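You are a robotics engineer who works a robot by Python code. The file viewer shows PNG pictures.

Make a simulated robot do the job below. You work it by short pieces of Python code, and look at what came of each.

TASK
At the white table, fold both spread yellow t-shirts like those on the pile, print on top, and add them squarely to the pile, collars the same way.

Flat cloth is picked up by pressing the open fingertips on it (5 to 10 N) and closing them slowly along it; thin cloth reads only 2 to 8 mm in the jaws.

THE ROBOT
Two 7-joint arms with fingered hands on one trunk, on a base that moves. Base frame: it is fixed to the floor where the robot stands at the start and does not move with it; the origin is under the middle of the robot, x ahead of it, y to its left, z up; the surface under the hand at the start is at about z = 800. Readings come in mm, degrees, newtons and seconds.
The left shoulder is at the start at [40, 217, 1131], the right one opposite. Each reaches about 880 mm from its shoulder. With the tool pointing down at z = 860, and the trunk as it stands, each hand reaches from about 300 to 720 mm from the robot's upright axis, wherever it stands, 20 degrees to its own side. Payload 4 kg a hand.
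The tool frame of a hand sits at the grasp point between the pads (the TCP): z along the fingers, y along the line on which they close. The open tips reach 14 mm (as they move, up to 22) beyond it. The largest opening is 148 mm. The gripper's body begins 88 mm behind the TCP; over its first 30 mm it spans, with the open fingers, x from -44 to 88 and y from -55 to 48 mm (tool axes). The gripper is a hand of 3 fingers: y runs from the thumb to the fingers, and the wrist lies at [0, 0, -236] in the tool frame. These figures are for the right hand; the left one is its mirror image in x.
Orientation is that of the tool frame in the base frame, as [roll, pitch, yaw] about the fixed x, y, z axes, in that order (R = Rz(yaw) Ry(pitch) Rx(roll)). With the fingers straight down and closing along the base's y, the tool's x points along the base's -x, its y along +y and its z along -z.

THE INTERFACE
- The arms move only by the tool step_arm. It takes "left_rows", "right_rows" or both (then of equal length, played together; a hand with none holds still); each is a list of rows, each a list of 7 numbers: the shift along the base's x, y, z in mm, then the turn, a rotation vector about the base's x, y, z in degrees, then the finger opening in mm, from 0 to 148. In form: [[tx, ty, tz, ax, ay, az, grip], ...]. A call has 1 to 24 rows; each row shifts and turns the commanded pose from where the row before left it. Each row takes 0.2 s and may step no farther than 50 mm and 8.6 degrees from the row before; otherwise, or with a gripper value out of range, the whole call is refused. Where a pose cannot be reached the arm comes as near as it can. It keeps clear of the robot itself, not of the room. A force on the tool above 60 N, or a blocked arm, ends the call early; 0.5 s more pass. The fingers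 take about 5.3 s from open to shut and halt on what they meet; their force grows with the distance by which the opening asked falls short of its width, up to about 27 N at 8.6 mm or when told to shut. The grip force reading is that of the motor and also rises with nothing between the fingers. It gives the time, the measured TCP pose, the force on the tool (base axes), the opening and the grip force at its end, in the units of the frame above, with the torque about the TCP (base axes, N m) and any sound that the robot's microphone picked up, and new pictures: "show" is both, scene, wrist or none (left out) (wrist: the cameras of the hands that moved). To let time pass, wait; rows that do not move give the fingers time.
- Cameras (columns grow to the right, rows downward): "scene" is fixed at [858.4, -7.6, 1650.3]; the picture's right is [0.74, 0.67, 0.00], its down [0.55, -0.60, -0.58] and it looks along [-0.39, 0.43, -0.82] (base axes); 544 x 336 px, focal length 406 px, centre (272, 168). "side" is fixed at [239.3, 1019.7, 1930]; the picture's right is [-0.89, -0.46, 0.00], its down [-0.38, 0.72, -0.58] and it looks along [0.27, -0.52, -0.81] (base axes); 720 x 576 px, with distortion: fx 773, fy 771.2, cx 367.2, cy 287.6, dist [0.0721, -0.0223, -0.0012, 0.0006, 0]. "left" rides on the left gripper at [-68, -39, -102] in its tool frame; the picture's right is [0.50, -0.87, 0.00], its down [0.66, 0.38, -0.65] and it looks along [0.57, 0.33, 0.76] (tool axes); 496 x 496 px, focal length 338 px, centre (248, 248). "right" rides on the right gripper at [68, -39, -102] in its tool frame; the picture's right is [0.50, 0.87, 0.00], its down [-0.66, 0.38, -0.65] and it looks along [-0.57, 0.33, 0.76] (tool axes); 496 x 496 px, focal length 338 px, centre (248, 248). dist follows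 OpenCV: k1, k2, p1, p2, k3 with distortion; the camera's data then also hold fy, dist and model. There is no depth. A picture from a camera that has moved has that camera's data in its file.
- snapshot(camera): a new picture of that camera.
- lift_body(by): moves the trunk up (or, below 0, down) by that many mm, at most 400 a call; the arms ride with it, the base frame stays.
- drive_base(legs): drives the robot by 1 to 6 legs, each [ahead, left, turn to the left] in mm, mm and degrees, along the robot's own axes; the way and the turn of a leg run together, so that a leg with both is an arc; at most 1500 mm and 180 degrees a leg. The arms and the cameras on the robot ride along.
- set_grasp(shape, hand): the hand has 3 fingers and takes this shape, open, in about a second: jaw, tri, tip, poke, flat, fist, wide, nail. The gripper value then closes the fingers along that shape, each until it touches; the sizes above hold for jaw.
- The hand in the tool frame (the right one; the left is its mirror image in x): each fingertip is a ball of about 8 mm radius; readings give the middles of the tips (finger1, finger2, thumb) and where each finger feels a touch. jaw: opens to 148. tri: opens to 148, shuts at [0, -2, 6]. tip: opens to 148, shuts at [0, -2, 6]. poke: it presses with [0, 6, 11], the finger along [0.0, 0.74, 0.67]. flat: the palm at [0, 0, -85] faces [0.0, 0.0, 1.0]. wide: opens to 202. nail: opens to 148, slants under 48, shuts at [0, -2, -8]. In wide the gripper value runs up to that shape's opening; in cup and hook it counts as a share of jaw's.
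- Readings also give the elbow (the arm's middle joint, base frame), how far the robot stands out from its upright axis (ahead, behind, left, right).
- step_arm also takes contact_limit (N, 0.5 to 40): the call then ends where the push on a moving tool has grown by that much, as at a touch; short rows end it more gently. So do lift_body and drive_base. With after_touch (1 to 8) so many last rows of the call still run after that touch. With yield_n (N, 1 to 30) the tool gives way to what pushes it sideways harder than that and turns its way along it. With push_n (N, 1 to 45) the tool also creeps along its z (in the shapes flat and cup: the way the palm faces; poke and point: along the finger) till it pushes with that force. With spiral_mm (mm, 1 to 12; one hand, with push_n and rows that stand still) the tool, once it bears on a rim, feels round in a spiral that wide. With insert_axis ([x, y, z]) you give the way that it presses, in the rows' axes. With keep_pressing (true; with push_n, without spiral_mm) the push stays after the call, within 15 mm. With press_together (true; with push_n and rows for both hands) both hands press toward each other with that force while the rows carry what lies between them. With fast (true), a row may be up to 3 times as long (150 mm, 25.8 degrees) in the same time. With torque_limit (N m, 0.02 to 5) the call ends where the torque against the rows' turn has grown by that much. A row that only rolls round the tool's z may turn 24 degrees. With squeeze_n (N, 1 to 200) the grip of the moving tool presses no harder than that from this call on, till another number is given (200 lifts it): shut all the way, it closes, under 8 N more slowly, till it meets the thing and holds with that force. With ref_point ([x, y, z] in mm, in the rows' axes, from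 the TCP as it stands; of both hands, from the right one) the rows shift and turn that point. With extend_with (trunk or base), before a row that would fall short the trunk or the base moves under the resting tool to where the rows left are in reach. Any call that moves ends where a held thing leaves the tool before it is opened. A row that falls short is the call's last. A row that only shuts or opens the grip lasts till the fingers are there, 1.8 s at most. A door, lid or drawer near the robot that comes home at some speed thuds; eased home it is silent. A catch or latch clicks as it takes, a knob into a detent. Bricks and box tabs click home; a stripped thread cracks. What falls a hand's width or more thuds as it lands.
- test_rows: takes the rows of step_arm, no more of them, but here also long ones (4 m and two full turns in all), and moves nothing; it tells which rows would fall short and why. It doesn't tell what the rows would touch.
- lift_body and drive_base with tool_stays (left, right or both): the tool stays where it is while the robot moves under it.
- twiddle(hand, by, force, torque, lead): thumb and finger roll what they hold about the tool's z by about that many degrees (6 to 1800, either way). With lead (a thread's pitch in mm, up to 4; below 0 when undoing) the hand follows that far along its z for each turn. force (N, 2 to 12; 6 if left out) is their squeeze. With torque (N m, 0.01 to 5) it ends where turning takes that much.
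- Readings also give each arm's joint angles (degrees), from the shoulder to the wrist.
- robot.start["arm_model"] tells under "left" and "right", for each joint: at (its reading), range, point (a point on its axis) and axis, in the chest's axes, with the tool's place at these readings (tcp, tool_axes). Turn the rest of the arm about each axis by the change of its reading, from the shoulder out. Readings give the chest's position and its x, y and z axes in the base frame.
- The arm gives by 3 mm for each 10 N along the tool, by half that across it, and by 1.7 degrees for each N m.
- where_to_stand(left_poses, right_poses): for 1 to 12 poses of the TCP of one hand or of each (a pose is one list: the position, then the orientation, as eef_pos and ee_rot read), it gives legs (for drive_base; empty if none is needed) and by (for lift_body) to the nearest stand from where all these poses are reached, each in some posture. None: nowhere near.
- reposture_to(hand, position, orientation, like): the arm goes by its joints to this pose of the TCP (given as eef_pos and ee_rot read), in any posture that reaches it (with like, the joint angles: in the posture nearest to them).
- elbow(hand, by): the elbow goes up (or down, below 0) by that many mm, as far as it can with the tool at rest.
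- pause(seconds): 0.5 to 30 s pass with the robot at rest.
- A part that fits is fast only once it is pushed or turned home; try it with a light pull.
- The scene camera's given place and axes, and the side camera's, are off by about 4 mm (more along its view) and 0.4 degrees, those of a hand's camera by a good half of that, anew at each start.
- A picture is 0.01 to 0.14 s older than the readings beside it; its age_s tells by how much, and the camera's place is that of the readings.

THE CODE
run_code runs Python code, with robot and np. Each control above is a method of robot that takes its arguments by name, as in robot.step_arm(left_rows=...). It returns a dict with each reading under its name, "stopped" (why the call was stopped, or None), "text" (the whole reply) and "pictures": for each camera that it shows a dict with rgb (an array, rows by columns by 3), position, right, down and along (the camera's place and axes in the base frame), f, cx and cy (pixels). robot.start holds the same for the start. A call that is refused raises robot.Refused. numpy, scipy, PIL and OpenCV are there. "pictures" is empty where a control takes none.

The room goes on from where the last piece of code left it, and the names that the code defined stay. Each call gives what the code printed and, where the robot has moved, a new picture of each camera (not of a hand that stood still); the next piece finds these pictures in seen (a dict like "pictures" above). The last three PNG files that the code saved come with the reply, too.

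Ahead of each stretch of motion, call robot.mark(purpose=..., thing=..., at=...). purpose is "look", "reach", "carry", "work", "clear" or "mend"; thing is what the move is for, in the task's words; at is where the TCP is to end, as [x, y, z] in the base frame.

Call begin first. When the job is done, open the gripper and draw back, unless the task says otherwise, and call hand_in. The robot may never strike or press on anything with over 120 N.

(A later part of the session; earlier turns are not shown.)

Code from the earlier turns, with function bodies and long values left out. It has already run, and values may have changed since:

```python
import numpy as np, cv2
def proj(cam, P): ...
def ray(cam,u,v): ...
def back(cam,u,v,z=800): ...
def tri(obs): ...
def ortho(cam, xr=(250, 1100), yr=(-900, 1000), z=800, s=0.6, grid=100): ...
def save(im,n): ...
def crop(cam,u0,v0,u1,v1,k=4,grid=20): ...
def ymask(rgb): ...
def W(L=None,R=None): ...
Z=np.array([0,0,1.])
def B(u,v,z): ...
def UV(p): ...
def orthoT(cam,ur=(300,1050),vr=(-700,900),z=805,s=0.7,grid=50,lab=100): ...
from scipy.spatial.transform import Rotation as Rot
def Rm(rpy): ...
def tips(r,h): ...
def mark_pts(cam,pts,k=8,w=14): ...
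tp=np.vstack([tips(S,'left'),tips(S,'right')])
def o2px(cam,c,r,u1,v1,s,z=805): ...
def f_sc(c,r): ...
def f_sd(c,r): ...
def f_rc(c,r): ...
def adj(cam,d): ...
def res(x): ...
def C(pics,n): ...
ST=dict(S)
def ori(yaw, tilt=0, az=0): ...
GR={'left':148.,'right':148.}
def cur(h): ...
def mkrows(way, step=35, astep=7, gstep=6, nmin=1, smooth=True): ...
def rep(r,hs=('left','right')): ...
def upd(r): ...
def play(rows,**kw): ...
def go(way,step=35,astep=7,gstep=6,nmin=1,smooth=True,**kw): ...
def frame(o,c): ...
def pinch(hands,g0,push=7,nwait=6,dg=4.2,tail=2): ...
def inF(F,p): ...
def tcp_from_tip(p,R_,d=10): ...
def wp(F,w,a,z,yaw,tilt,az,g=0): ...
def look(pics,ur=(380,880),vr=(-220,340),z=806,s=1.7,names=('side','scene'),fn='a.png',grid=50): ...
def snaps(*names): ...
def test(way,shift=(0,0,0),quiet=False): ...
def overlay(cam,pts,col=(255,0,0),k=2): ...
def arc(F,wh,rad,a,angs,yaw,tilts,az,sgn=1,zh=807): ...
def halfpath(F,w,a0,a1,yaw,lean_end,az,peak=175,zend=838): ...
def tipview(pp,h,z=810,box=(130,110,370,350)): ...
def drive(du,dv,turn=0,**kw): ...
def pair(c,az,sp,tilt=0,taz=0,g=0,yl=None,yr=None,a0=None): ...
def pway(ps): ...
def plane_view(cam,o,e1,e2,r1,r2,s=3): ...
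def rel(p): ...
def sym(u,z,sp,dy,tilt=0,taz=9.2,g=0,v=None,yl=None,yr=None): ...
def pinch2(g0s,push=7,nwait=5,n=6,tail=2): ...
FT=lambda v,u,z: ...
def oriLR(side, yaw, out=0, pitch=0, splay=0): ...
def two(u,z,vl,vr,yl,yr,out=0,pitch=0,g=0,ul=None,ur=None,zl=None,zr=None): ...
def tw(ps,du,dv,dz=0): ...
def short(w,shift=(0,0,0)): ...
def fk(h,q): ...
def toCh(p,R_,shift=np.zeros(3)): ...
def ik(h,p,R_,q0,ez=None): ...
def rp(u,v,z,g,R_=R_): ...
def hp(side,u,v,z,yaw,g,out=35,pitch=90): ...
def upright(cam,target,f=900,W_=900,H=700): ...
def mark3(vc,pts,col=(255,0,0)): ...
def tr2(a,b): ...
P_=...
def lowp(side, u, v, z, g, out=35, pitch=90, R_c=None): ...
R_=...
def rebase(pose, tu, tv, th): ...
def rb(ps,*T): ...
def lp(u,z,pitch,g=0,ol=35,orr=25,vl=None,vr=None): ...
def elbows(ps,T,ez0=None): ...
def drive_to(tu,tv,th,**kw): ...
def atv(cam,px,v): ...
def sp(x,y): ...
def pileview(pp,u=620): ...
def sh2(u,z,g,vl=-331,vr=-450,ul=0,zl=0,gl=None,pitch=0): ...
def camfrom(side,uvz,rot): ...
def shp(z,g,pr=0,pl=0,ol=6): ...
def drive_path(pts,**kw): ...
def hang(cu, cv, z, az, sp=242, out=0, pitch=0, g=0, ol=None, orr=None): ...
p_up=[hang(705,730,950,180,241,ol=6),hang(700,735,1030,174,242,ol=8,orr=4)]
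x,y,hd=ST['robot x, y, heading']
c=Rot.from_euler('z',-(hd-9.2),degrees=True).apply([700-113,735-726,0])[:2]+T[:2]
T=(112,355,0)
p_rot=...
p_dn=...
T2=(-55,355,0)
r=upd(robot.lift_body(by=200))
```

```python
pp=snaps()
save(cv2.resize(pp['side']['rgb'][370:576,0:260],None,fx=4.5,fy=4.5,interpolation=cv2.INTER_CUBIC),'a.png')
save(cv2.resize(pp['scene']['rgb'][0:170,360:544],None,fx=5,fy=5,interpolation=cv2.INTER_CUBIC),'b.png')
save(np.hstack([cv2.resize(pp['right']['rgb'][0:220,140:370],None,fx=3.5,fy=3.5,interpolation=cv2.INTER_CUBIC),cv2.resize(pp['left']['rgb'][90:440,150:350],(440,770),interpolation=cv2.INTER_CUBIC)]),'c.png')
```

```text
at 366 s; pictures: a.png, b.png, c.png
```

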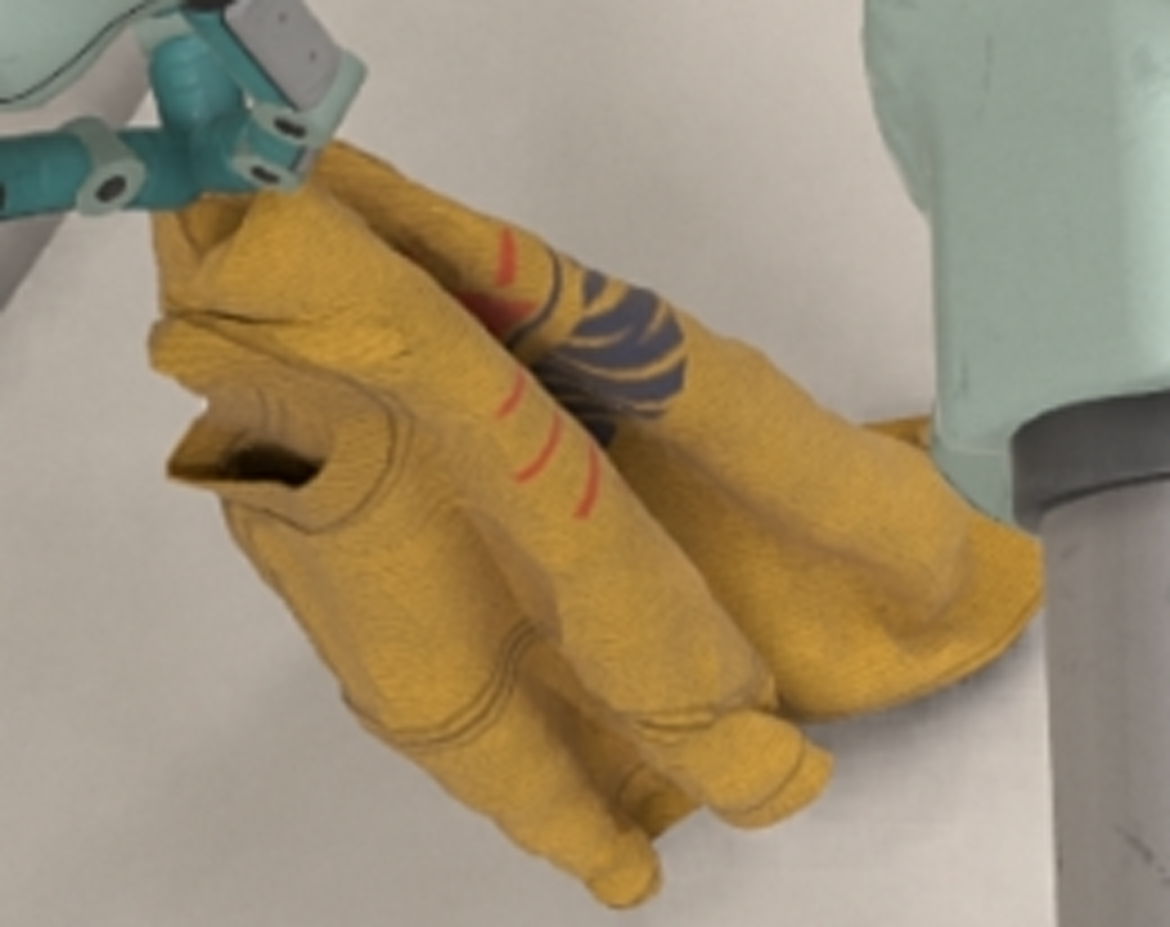

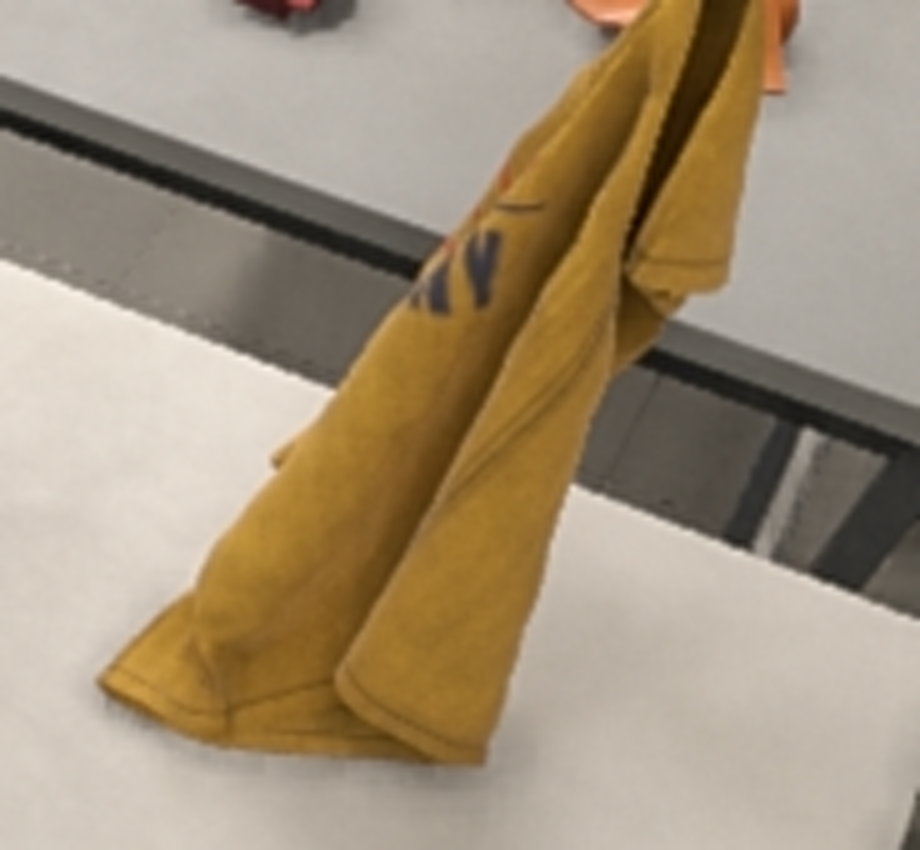

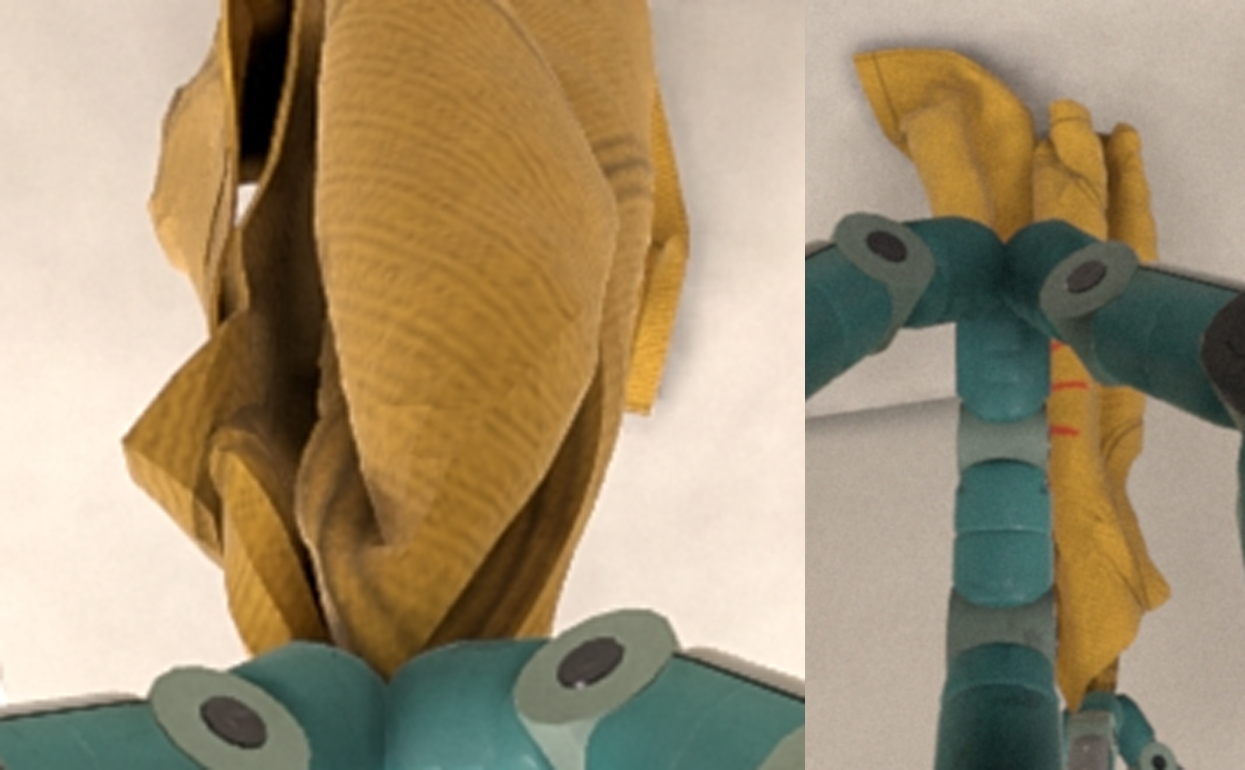

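```python
cs,cl,cr,cc=C(pp,'side'),C(pp,'left'),C(pp,'right'),C(pp,'scene')
S=lambda x,y:(cs,x/4.5,370+y/4.5); L=lambda x,y:(cl,150+(x-805)/2.2,90+y/2.2); Rr=lambda x,y:(cr,140+x/3.5,y/3.5)
for n,o in (('collar tip',[S(168,470),L(1168,598),Rr(123,440)]),('seam',[S(345,700),L(1143,425)]),('seam R',[S(345,700),Rr(150,205)]),('sleeve tip',[S(625,905),L(1125,125)]),('sleeve 2',[S(800,800),L(1070,102)])):
    p,e=tri(o); print(n,UV(p).round(0),np.round(e,1))
save(cv2.resize(pp['left']['rgb'][120:440,230:350],None,fx=3.2,fy=3.2,interpolation=cv2.INTER_CUBIC),'a.png')
vs=upright(cs,B(810,770,1020),f=1900,W_=700,H=900); vl=upright(cl,B(810,770,1020),f=600,W_=700,H=900)
save(np.hstack([vs['rgb'],vl['rgb']]),'b.png')
```

```text
collar tip [ 830.  766. 1152.] [14.9 12.8  4.4]
seam [ 794.  778. 1080.] [21.9 21.9]
seam R [824. 784. 999.] [0.7 0.7]
sleeve tip [788. 779. 835.] [2. 2.]
sleeve 2 [738. 745. 878.] [1.3 1.3]
at 366 s; pictures: a.png, b.png
```

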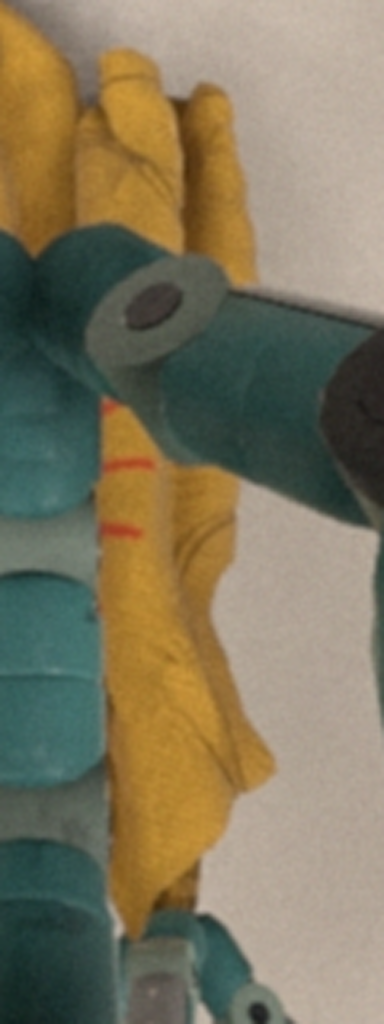

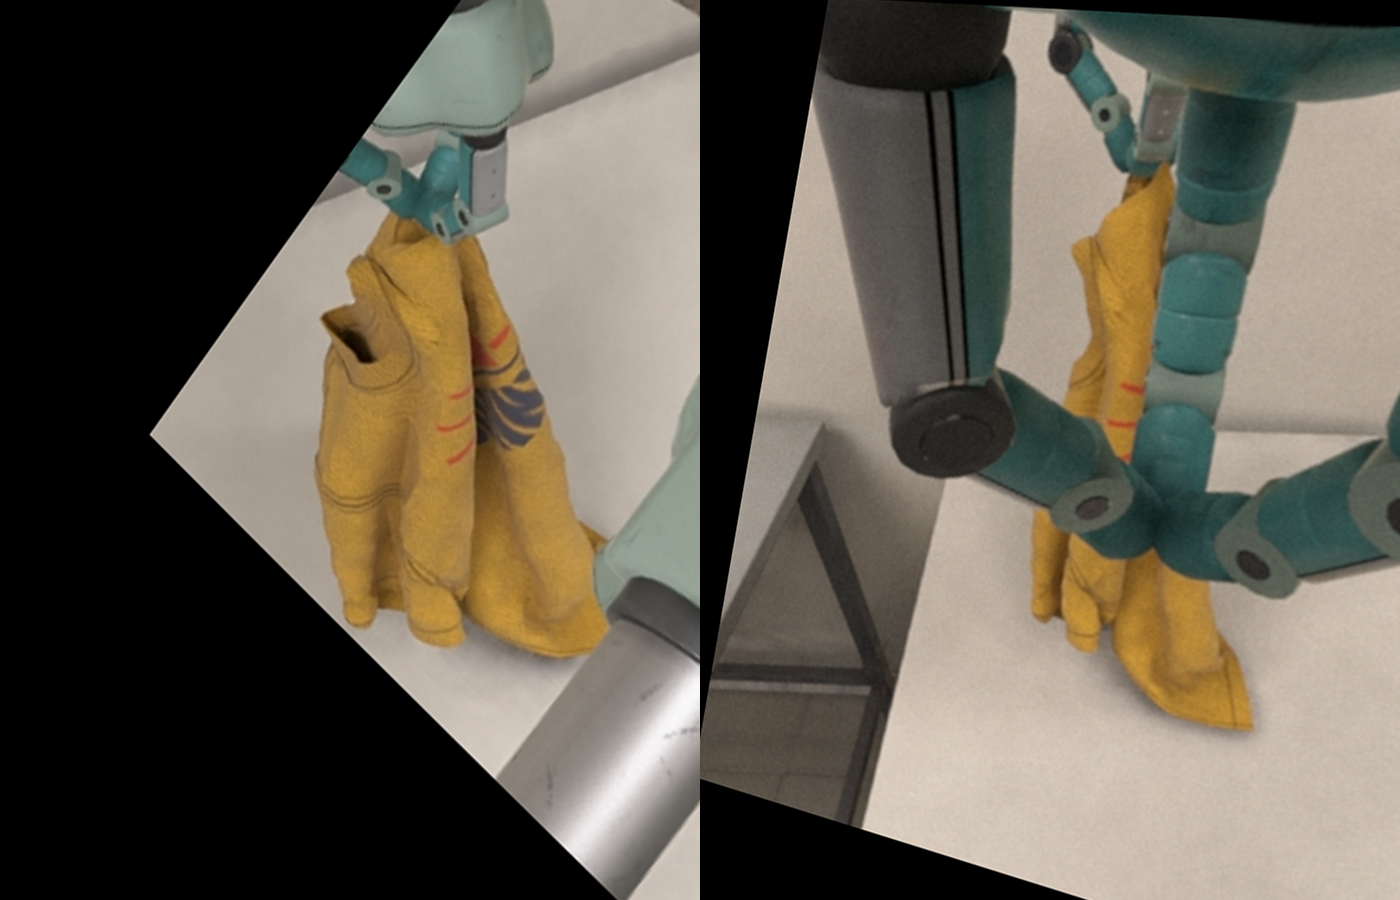

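```python
p,e=tri([S(168,470),Rr(123,440)]); print('near collar tip',UV(p).round(0),np.round(e,1))
p,e=tri([S(155,340),L(1168,598),Rr(215,440)]); print('far collar tip',UV(p).round(0),np.round(e,1))
def epi(cam,obs,zs,k,col=(255,0,0),im=None):
    if im is None: im=cv2.resize(np.ascontiguousarray(cam['rgb']),None,fx=k,fy=k,interpolation=cv2.INTER_CUBIC)
    for z in zs:
        P=back(*obs,z); uv,_=proj(cam,P); c=(int(uv[0]*k),int(uv[1]*k)); cv2.circle(im,c,3,col,-1); cv2.putText(im,str(z),(c[0]+4,c[1]),0,.4,col,1)
    return im
zs=[930,950,970,990,1010]
for o in (S(345,700),S(420,740),S(530,625)): print([UV(back(*o,z)).round(0) for z in zs])
a=epi(cr,S(345,700),zs,5); a=epi(cr,S(420,740),zs,5,(0,0,255),a); a=epi(cr,S(530,625),zs,5,(0,120,0),a)
b=epi(cl,S(345,700),zs,5); b=epi(cl,S(420,740),zs,5,(0,0,255),b); b=epi(cl,S(530,625),zs,5,(0,120,0),b)
save(np.hstack([a[0:1000,750:1400],b[700:1700,1200:1750]]),'a.png')
```

```text
near collar tip [ 828.  771. 1134.] [4.7 4.7]
far collar tip [ 838.  754. 1158.] [0.7 3.4 4. ]
[array([856., 770., 930.]), array([847., 774., 950.]), array([837., 778., 970.]), array([828., 782., 990.]), array([ 819.,  786., 1010.])]
[array([830., 774., 930.]), array([821., 778., 950.]), array([812., 782., 970.]), array([804., 786., 990.]), array([ 795.,  790., 1010.])]
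[array([817., 736., 930.]), array([808., 740., 950.]), array([800., 745., 970.]), array([792., 749., 990.]), array([ 783.,  754., 1010.])]
at 366 s; pictures: a.png
```

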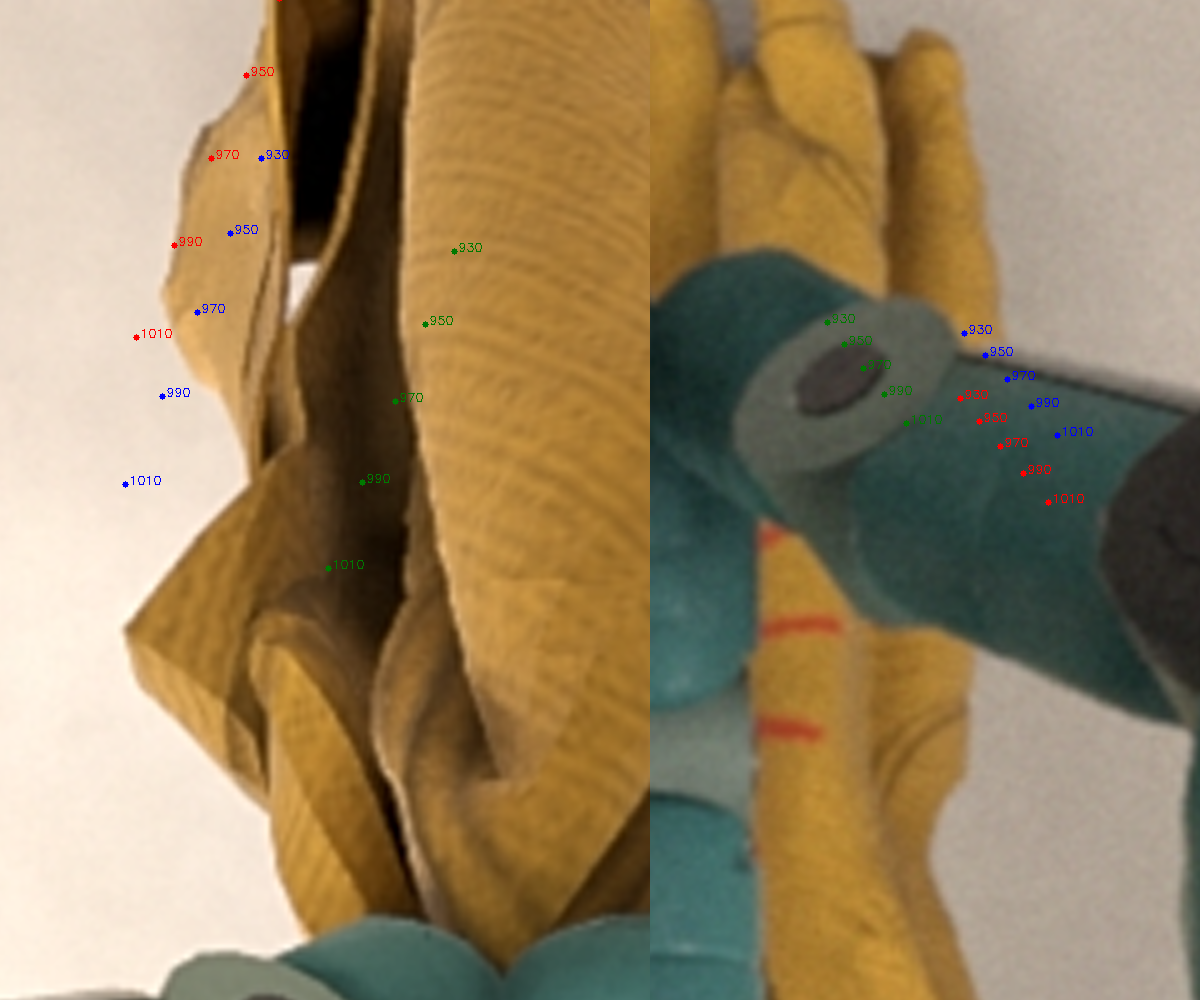

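```python
Rr0=Rm(ST['right_ee_rot']); Pr0=np.array(ST['right_eef_pos'])
def lside(u,v,z,az,tilt,g,back_=0):
    R_=ori(az+9.2,tilt,az+9.2); return (B(u,v,z)-back_*R_.apply([0,0,1]),R_,g)
for az,tilt in ((110,60),(110,70),(100,65),(120,70)):
  for du in (-100,-140):
    lw=[(B(570,820,1160),ori(175,28,125),35),lside(818+du,762,985,az,tilt,76,90),lside(818+du,762,985,az,tilt,76,0)]
    rw=[(Pr0+B(du/2,0,6),Rr0,0),(Pr0+B(du,0,12),Rr0,0),(Pr0+B(du,0,12),Rr0,0)]
    print(az,tilt,du,short({'left':lw,'right':rw}))
print(GR,cur('left')[2])
```

```text
110 60 -100 every row is in reach
110 60 -140 every row is in reach
110 70 -100 left hand would fall short: row 3 (row 3: the arm is stretched; short by 21.0 mm and 0.0 degrees
110 70 -140 every row is in reach
100 65 -100 left hand would fall short: row 2, 3 (row 2: the arm is stretched; short by 15.0 mm and 5.0 degrees
100 65 -140 every row is in reach
120 70 -100 every row is in reach
120 70 -140 every row is in reach
{'left': 0.0, 'right': 0.0} 0.0
at 366 s; pictures: scene, side
```

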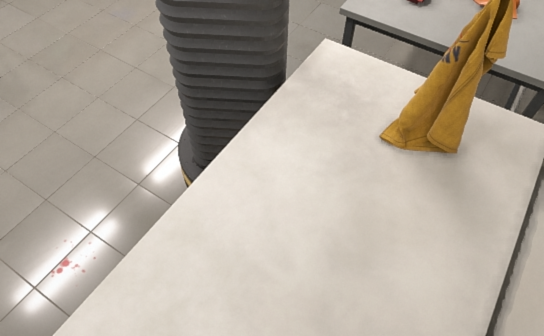

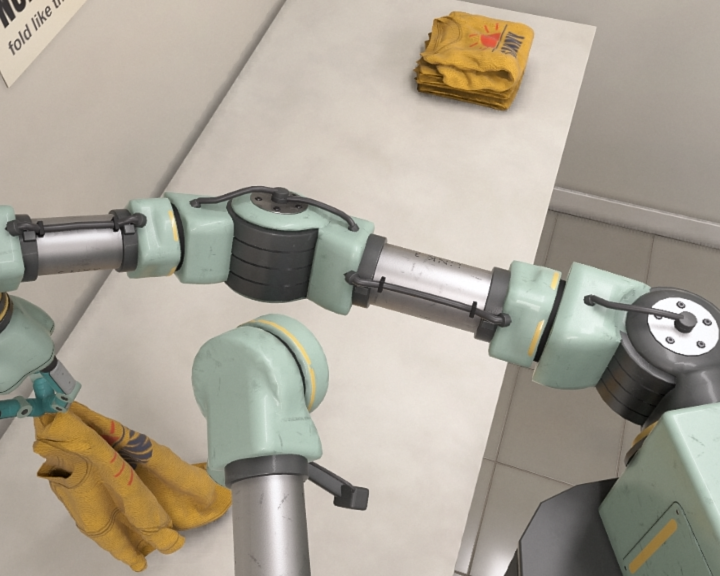

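```python
lw=[(B(565,815,1160),ori(175,28,125),35),lside(688,750,985,105,65,76,105)]
rw=[(Pr0+B(-55,-6,6),Rr0,0),(Pr0+B(-130,-14,12),Rr0,0)]
s=short({'left':lw,'right':rw}); print(s); assert 'short' not in s
robot.mark(purpose='mend',thing='second yellow t-shirt (take the slipped shoulder again)',at=[float(x) for x in lw[-1][0]])
r=go({'left':lw,'right':rw},step=25,astep=7,gstep=5.5)
pp=snaps()
cs,cl,cr,cc=C(pp,'side'),C(pp,'left'),C(pp,'right'),C(pp,'scene')
vs=upright(cs,B(690,760,1020),f=1900,W_=700,H=900); vl=upright(cl,B(690,760,985),f=600,W_=700,H=900)
save(np.hstack([vs['rgb'],vl['rgb']]),'b.png')
```

```text
every row is in reach
t 370.4 stopped None base [-4.4, 734.6, 38.5]
  left uvz [ 663.1  842.4 1030.5] rot [179.4, -65.2, -65.3] F [0.0, 0.4, 0.5] w 75.1 gf 0.1 elb [148.0, 1120.0, 1153.0] q [58.6, 2.6, -60.1, 52.0, -90.5, 77.7, -10.2]
  right uvz [ 693.3  709.3 1224. ] rot [179.2, 2.4, -16.4] F [-0.3, -0.1, -0.9] w 12.1 gf 26.7 elb [522.0, 548.0, 1376.0] q [98.4, 49.1, -78.2, 94.1, 151.8, -137.8, -115.4]
at 370 s; pictures: scene, right, left, side, b.png
```

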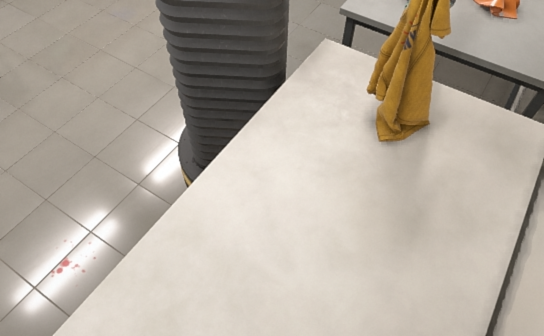

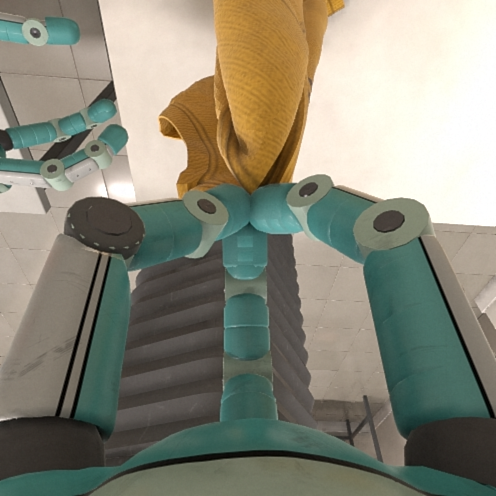

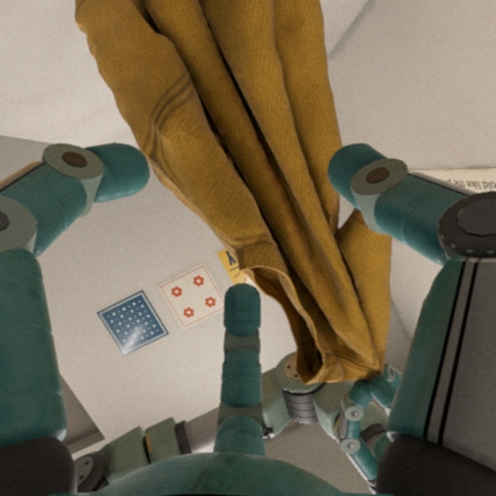

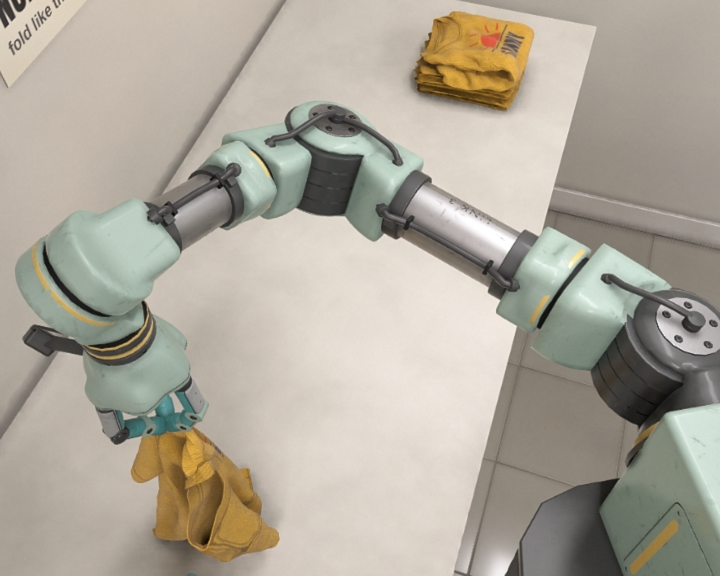

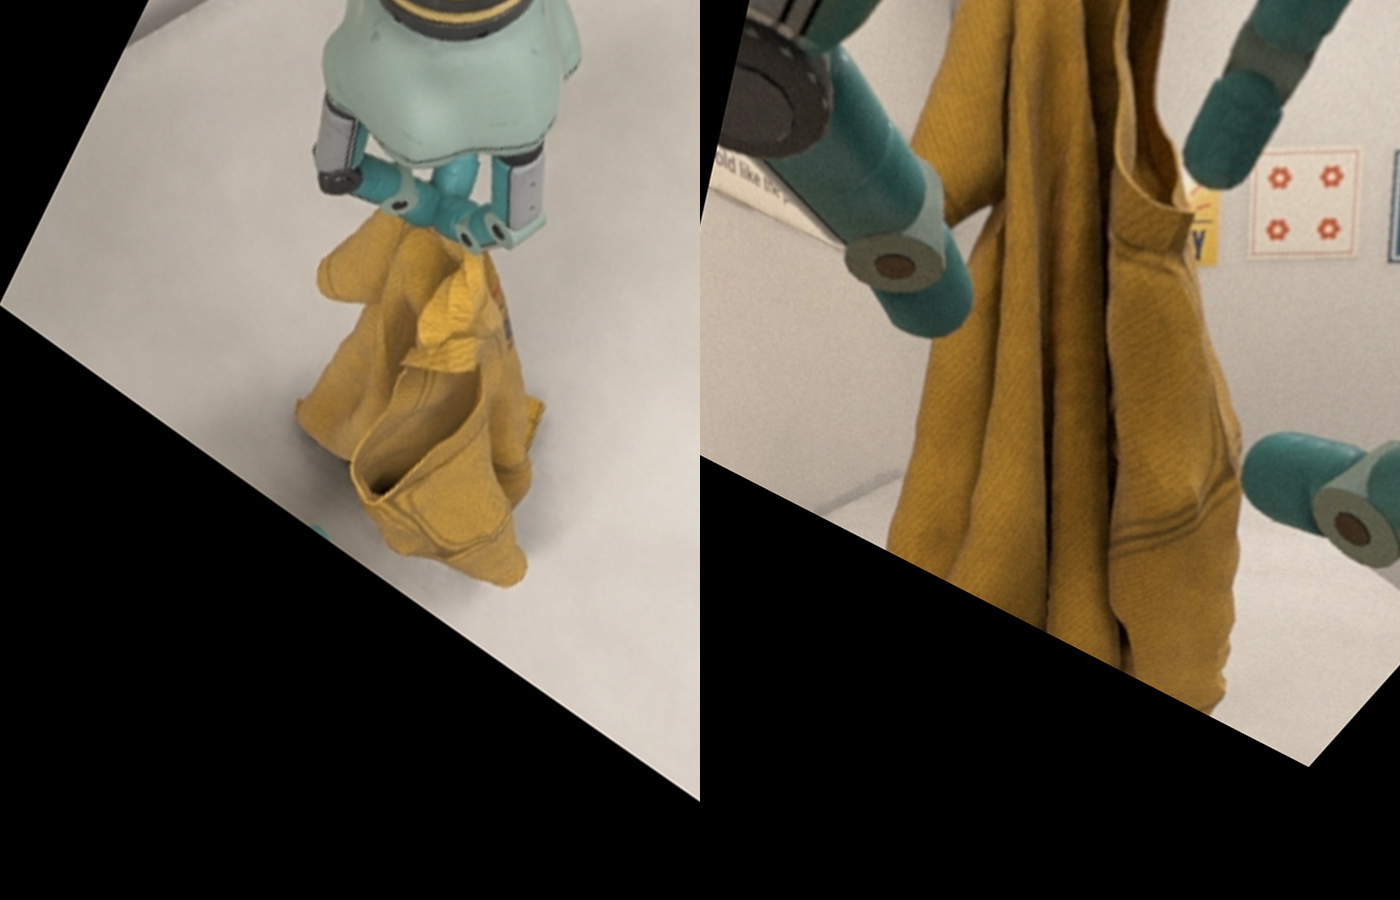

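```python
pp=snaps()
cs,cl,cr,cc=C(pp,'side'),C(pp,'left'),C(pp,'right'),C(pp,'scene')
vs=upright(cs,B(660,750,1000),f=4200,W_=700,H=900); vl=upright(cl,B(660,750,1010),f=700,W_=700,H=900)
save(np.hstack([vs['rgb'],vl['rgb']]),'a.png')
vc=upright(cc,B(660,750,1000),f=1800,W_=700,H=900)
save(np.hstack([vc['rgb'],cv2.resize(pp['right']['rgb'][0:300,100:333],(700,900),interpolation=cv2.INTER_CUBIC)]),'b.png')
```

```text
at 371 s; pictures: a.png, b.png
```

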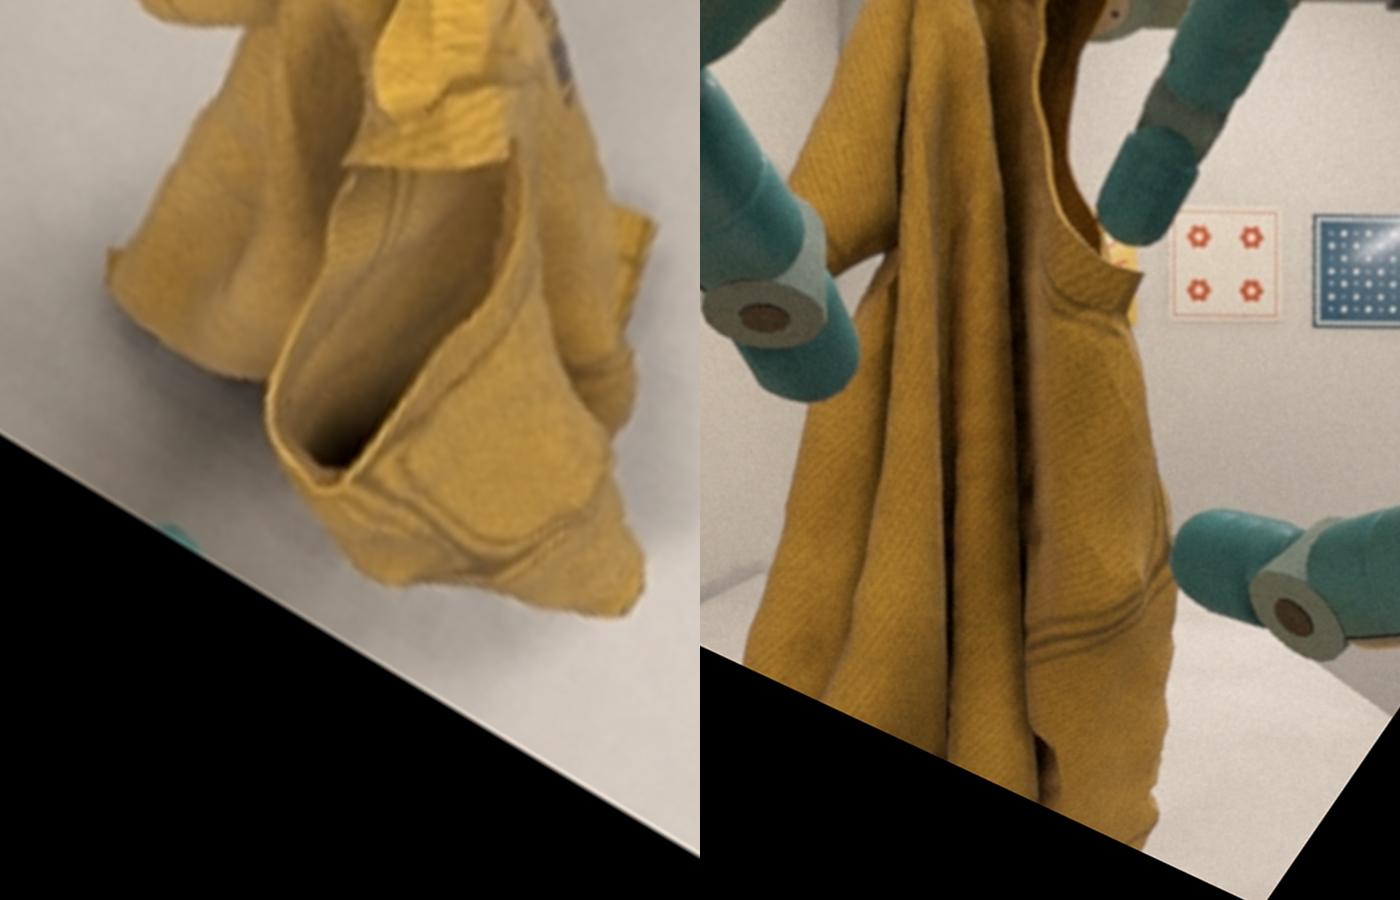

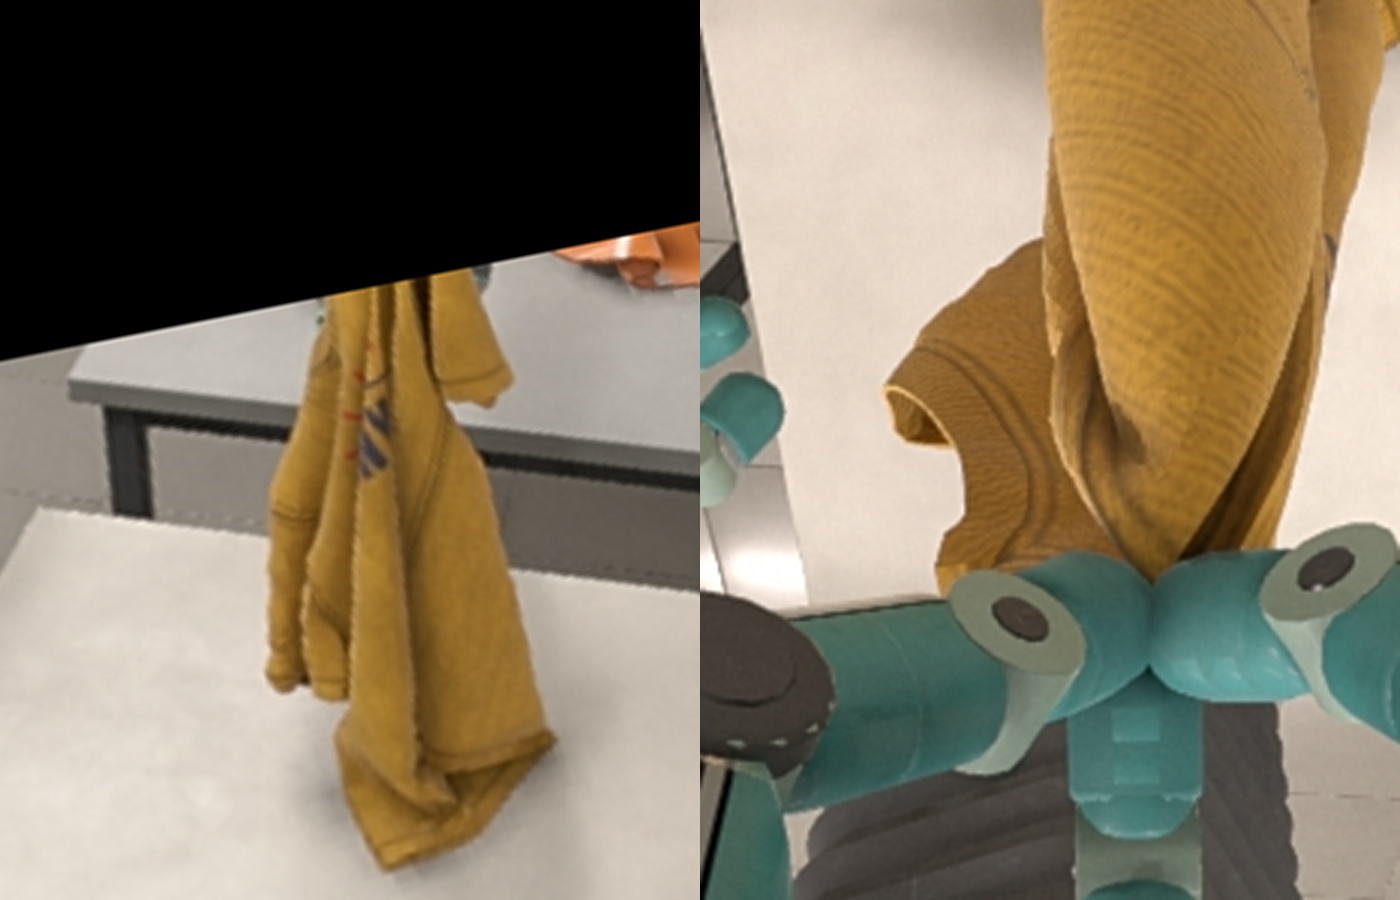

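```python
for n,o in (('collar tip',[(vs,335,490),(vl,440,272),(cr,100+(885-700)/3,390/3)]),('seam end',[(vs,497,560),(vl,443,592)]),('front seam',[(vs,590,510),(vl,466,500),(vc,272,515)]),('back seam',[(vs,385,580),(vl,330,650)]),('sleeve tip',[(vs,625,605),(vc,283,688)])):
    p,e=tri(o); print(n,UV(p).round(0),np.round(e,1))
for z in (965,975,985): print(z,[UV(back(vs,x,y,z)).round(0) for x,y in ((385,580),(440,575),(497,560),(550,535),(590,510),(610,460))])
print([UV(t).round(0) for t in tips(ST,'left')])
```

```text
collar tip [ 641.  777. 1057.] [6.1 5.5 9. ]
seam end [627. 732. 961.] [0.4 0.4]
front seam [617. 708. 984.] [4.1 7.8 8. ]
back seam [656. 750. 944.] [11.2 11.2]
sleeve tip [625. 687. 849.] [4. 4.]
965 [array([639., 757., 965.]), array([631., 746., 965.]), array([625., 733., 965.]), array([622., 719., 965.]), array([621., 707., 965.]), array([627., 695., 965.])]
975 [array([636., 759., 975.]), array([629., 748., 975.]), array([623., 735., 975.]), array([620., 721., 975.]), array([618., 710., 975.]), array([625., 698., 975.])]
985 [array([634., 761., 985.]), array([626., 750., 985.]), array([621., 738., 985.]), array([617., 724., 985.]), array([616., 712., 985.]), array([623., 701., 985.])]
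[array([638., 847., 991.]), array([ 647.,  815., 1064.]), array([ 709.,  849., 1027.])]
at 371 s; pictures: none, as the robot has not moved
```

```python
import time
prev=None
for i in range(5):
    r_=robot.snapshot(camera='left'); im=r_['pictures']['left']['rgb'].astype(int)
    m=(im[...,0]-im[...,2])>55
    print(r_.get('time_s'),m.sum(),np.argwhere(m).mean(0).round(1)); time.sleep(.4)
pp=snaps()
cs,cl,cr,cc=C(pp,'side'),C(pp,'left'),C(pp,'right'),C(pp,'scene')
vs=upright(cs,B(660,750,1000),f=4200,W_=700,H=900); vl=upright(cl,B(660,750,1010),f=700,W_=700,H=900)
save(np.hstack([vs['rgb'],vl['rgb']]),'a.png')
vc=upright(cc,B(660,750,1000),f=1800,W_=700,H=900)
save(np.hstack([vc['rgb'],cv2.resize(pp['right']['rgb'][0:300,100:333],(700,900),interpolation=cv2.INTER_CUBIC)]),'b.png')
```

```text
None 58894 [155.3 251.5]
None 59734 [155.8 251.6]
None 59578 [155.7 251.6]
None 58547 [155.  251.4]
None 58719 [155.1 251.4]
at 371 s; pictures: a.png, b.png
```

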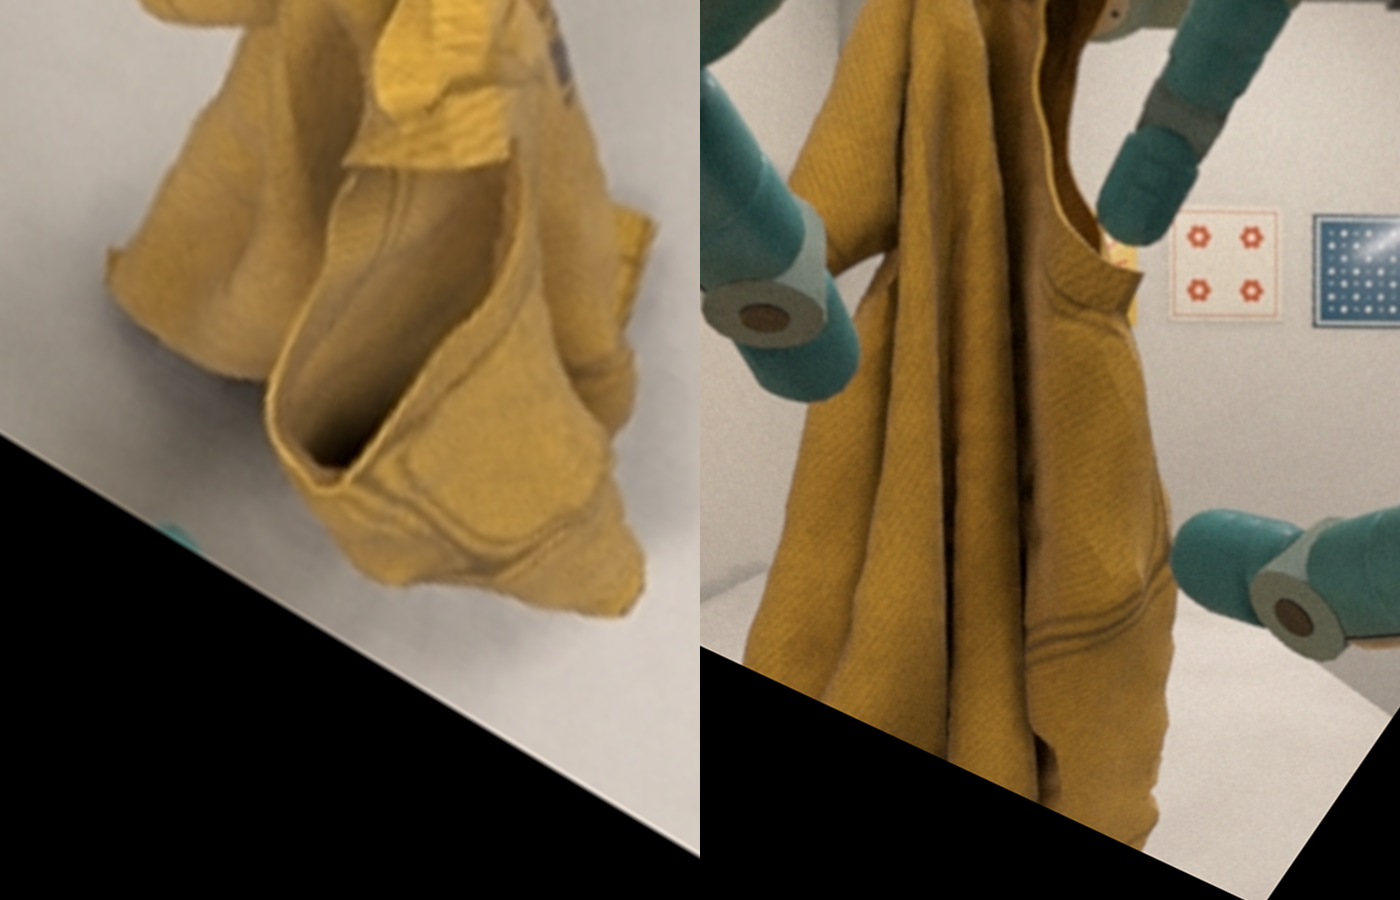

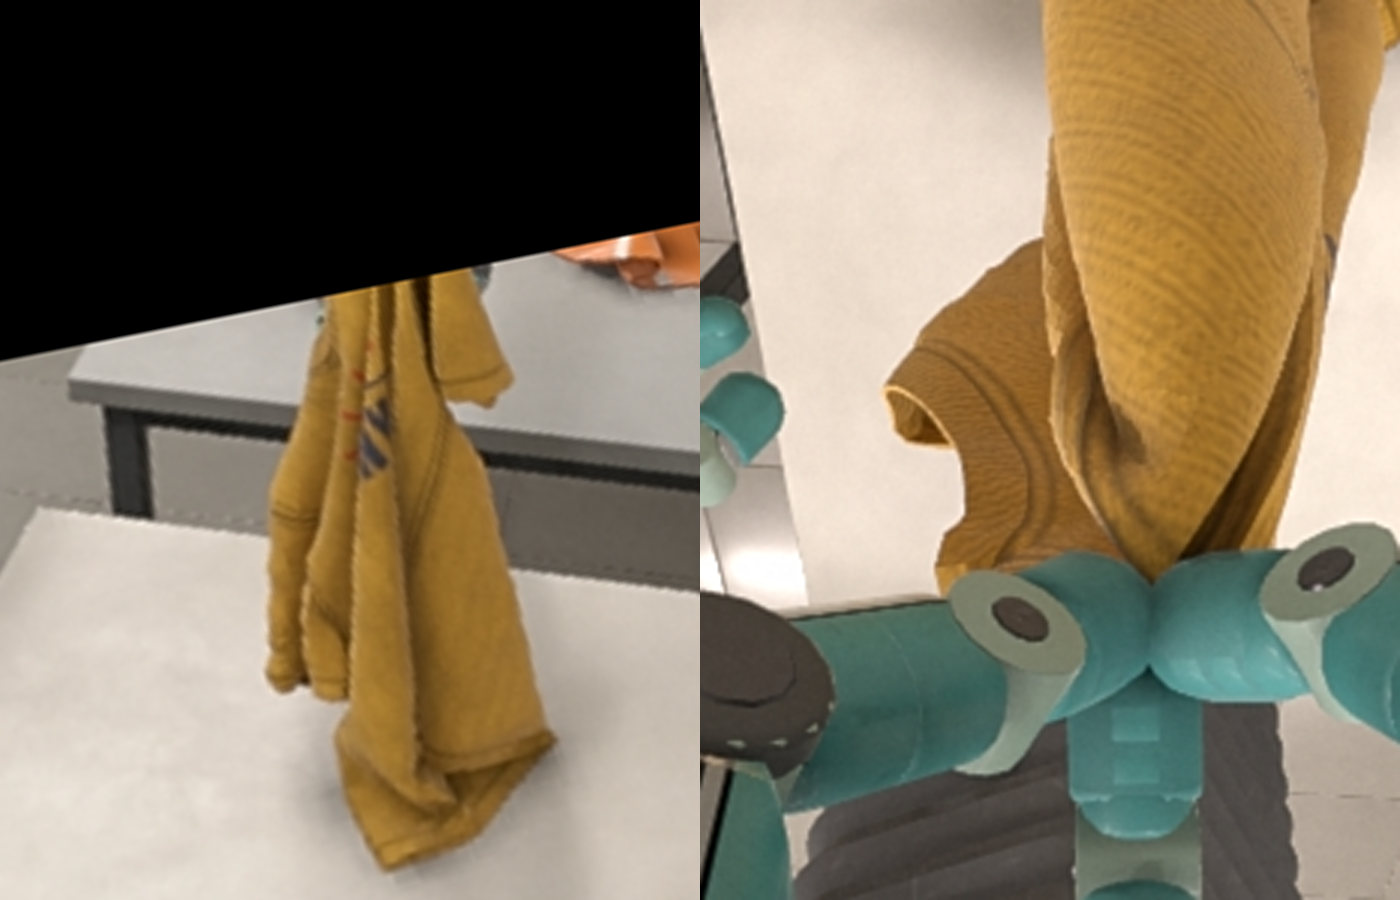

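```python
az=150; d_=np.array([np.cos(np.radians(az)),np.sin(np.radians(az))]); t_=np.array([d_[1],-d_[0]])
G=-194*d_+940*t_; print(G)
lw=[lside(595,815,1015,128,68,90),lside(*G,975,az,74,102,60)]
s=short({'left':lw+[lside(*G,975,az,74,102,0)]}); print(s); assert 'short' not in s
robot.mark(purpose='mend',thing='second yellow t-shirt (take the slipped shoulder again)',at=[float(x) for x in B(*G,975)])
r=go({'left':lw},step=25,astep=7,gstep=5.5)
pp=snaps()
cs,cl,cr,cc=C(pp,'side'),C(pp,'left'),C(pp,'right'),C(pp,'scene')
R_=lw[-1][1]; tp=[t+60*R_.apply([0,0,1]) for t in tips(ST,'left')]; print([UV(t).round(0) for t in tp])
def dots(vc,pts,col=(255,0,0)):
    im=vc['rgb'].copy()
    for p in pts:
        uv,_=proj(vc,p); cv2.circle(im,(int(uv[0]),int(uv[1])),5,col,2)
    return im
vs=upright(cs,B(640,730,980),f=4200,W_=700,H=900); vl=upright(cl,B(630,730,975),f=500,W_=700,H=900); vc=upright(cc,B(640,730,980),f=2400,W_=700,H=900)
P_=tp+[B(*G,975)]
save(np.hstack([dots(vs,P_),dots(vl,P_)]),'a.png'); save(dots(vc,P_),'b.png')
```

```text
[638.00892833 717.06387956]
left hand would fall short: row 2, 3 (row 2: joint 5 at its end; short by 11.0 mm and 3.0 degrees
Traceback (most recent call last):
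  File "code161", line 4, in <module>
    s=short({'left':lw+[lside(*G,975,az,74,102,0)]}); print(s); assert 'short' not in s
                                                                       ^^^^^^^^^^^^^^^^
AssertionError
at 371 s; pictures: scene, side
```

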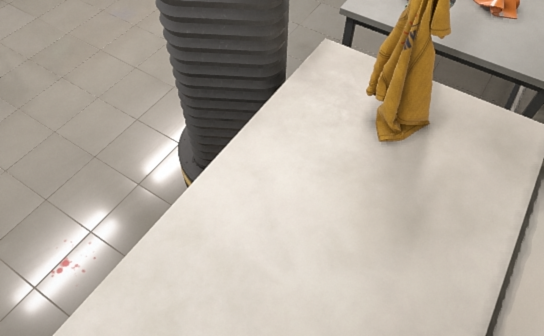

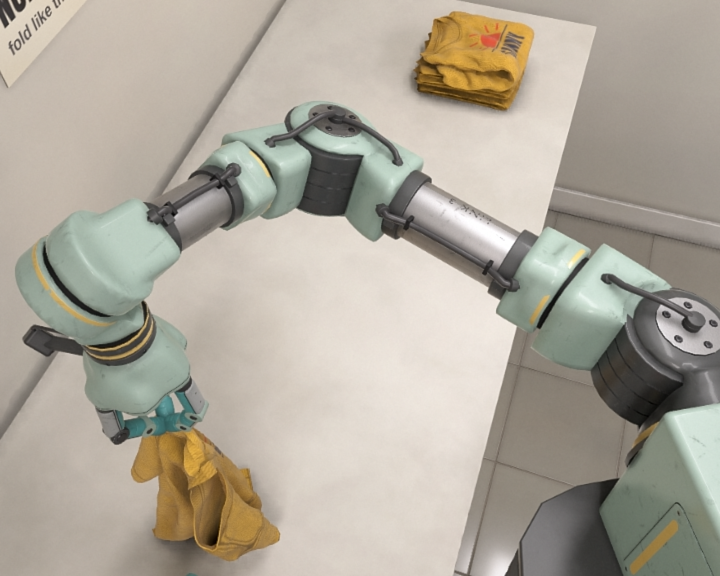

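```python
for az in (135,140,145,150):
    for tilt in (62,68,74,82):
        lw=[lside(595,815,1015,125,66,90),lside(*G,975,az,tilt,102,60),lside(*G,975,az,tilt,102,0)]
        print(az,tilt,short({'left':lw}))
```

```text
135 62 every row is in reach
135 68 every row is in reach
135 74 every row is in reach
135 82 every row is in reach
140 62 every row is in reach
140 68 every row is in reach
140 74 every row is in reach
140 82 every row is in reach
145 62 every row is in reach
145 68 every row is in reach
145 74 every row is in reach
145 82 every row is in reach
150 62 every row is in reach
150 68 every row is in reach
150 74 every row is in reach
150 82 every row is in reach
at 371 s; pictures: scene, side
```

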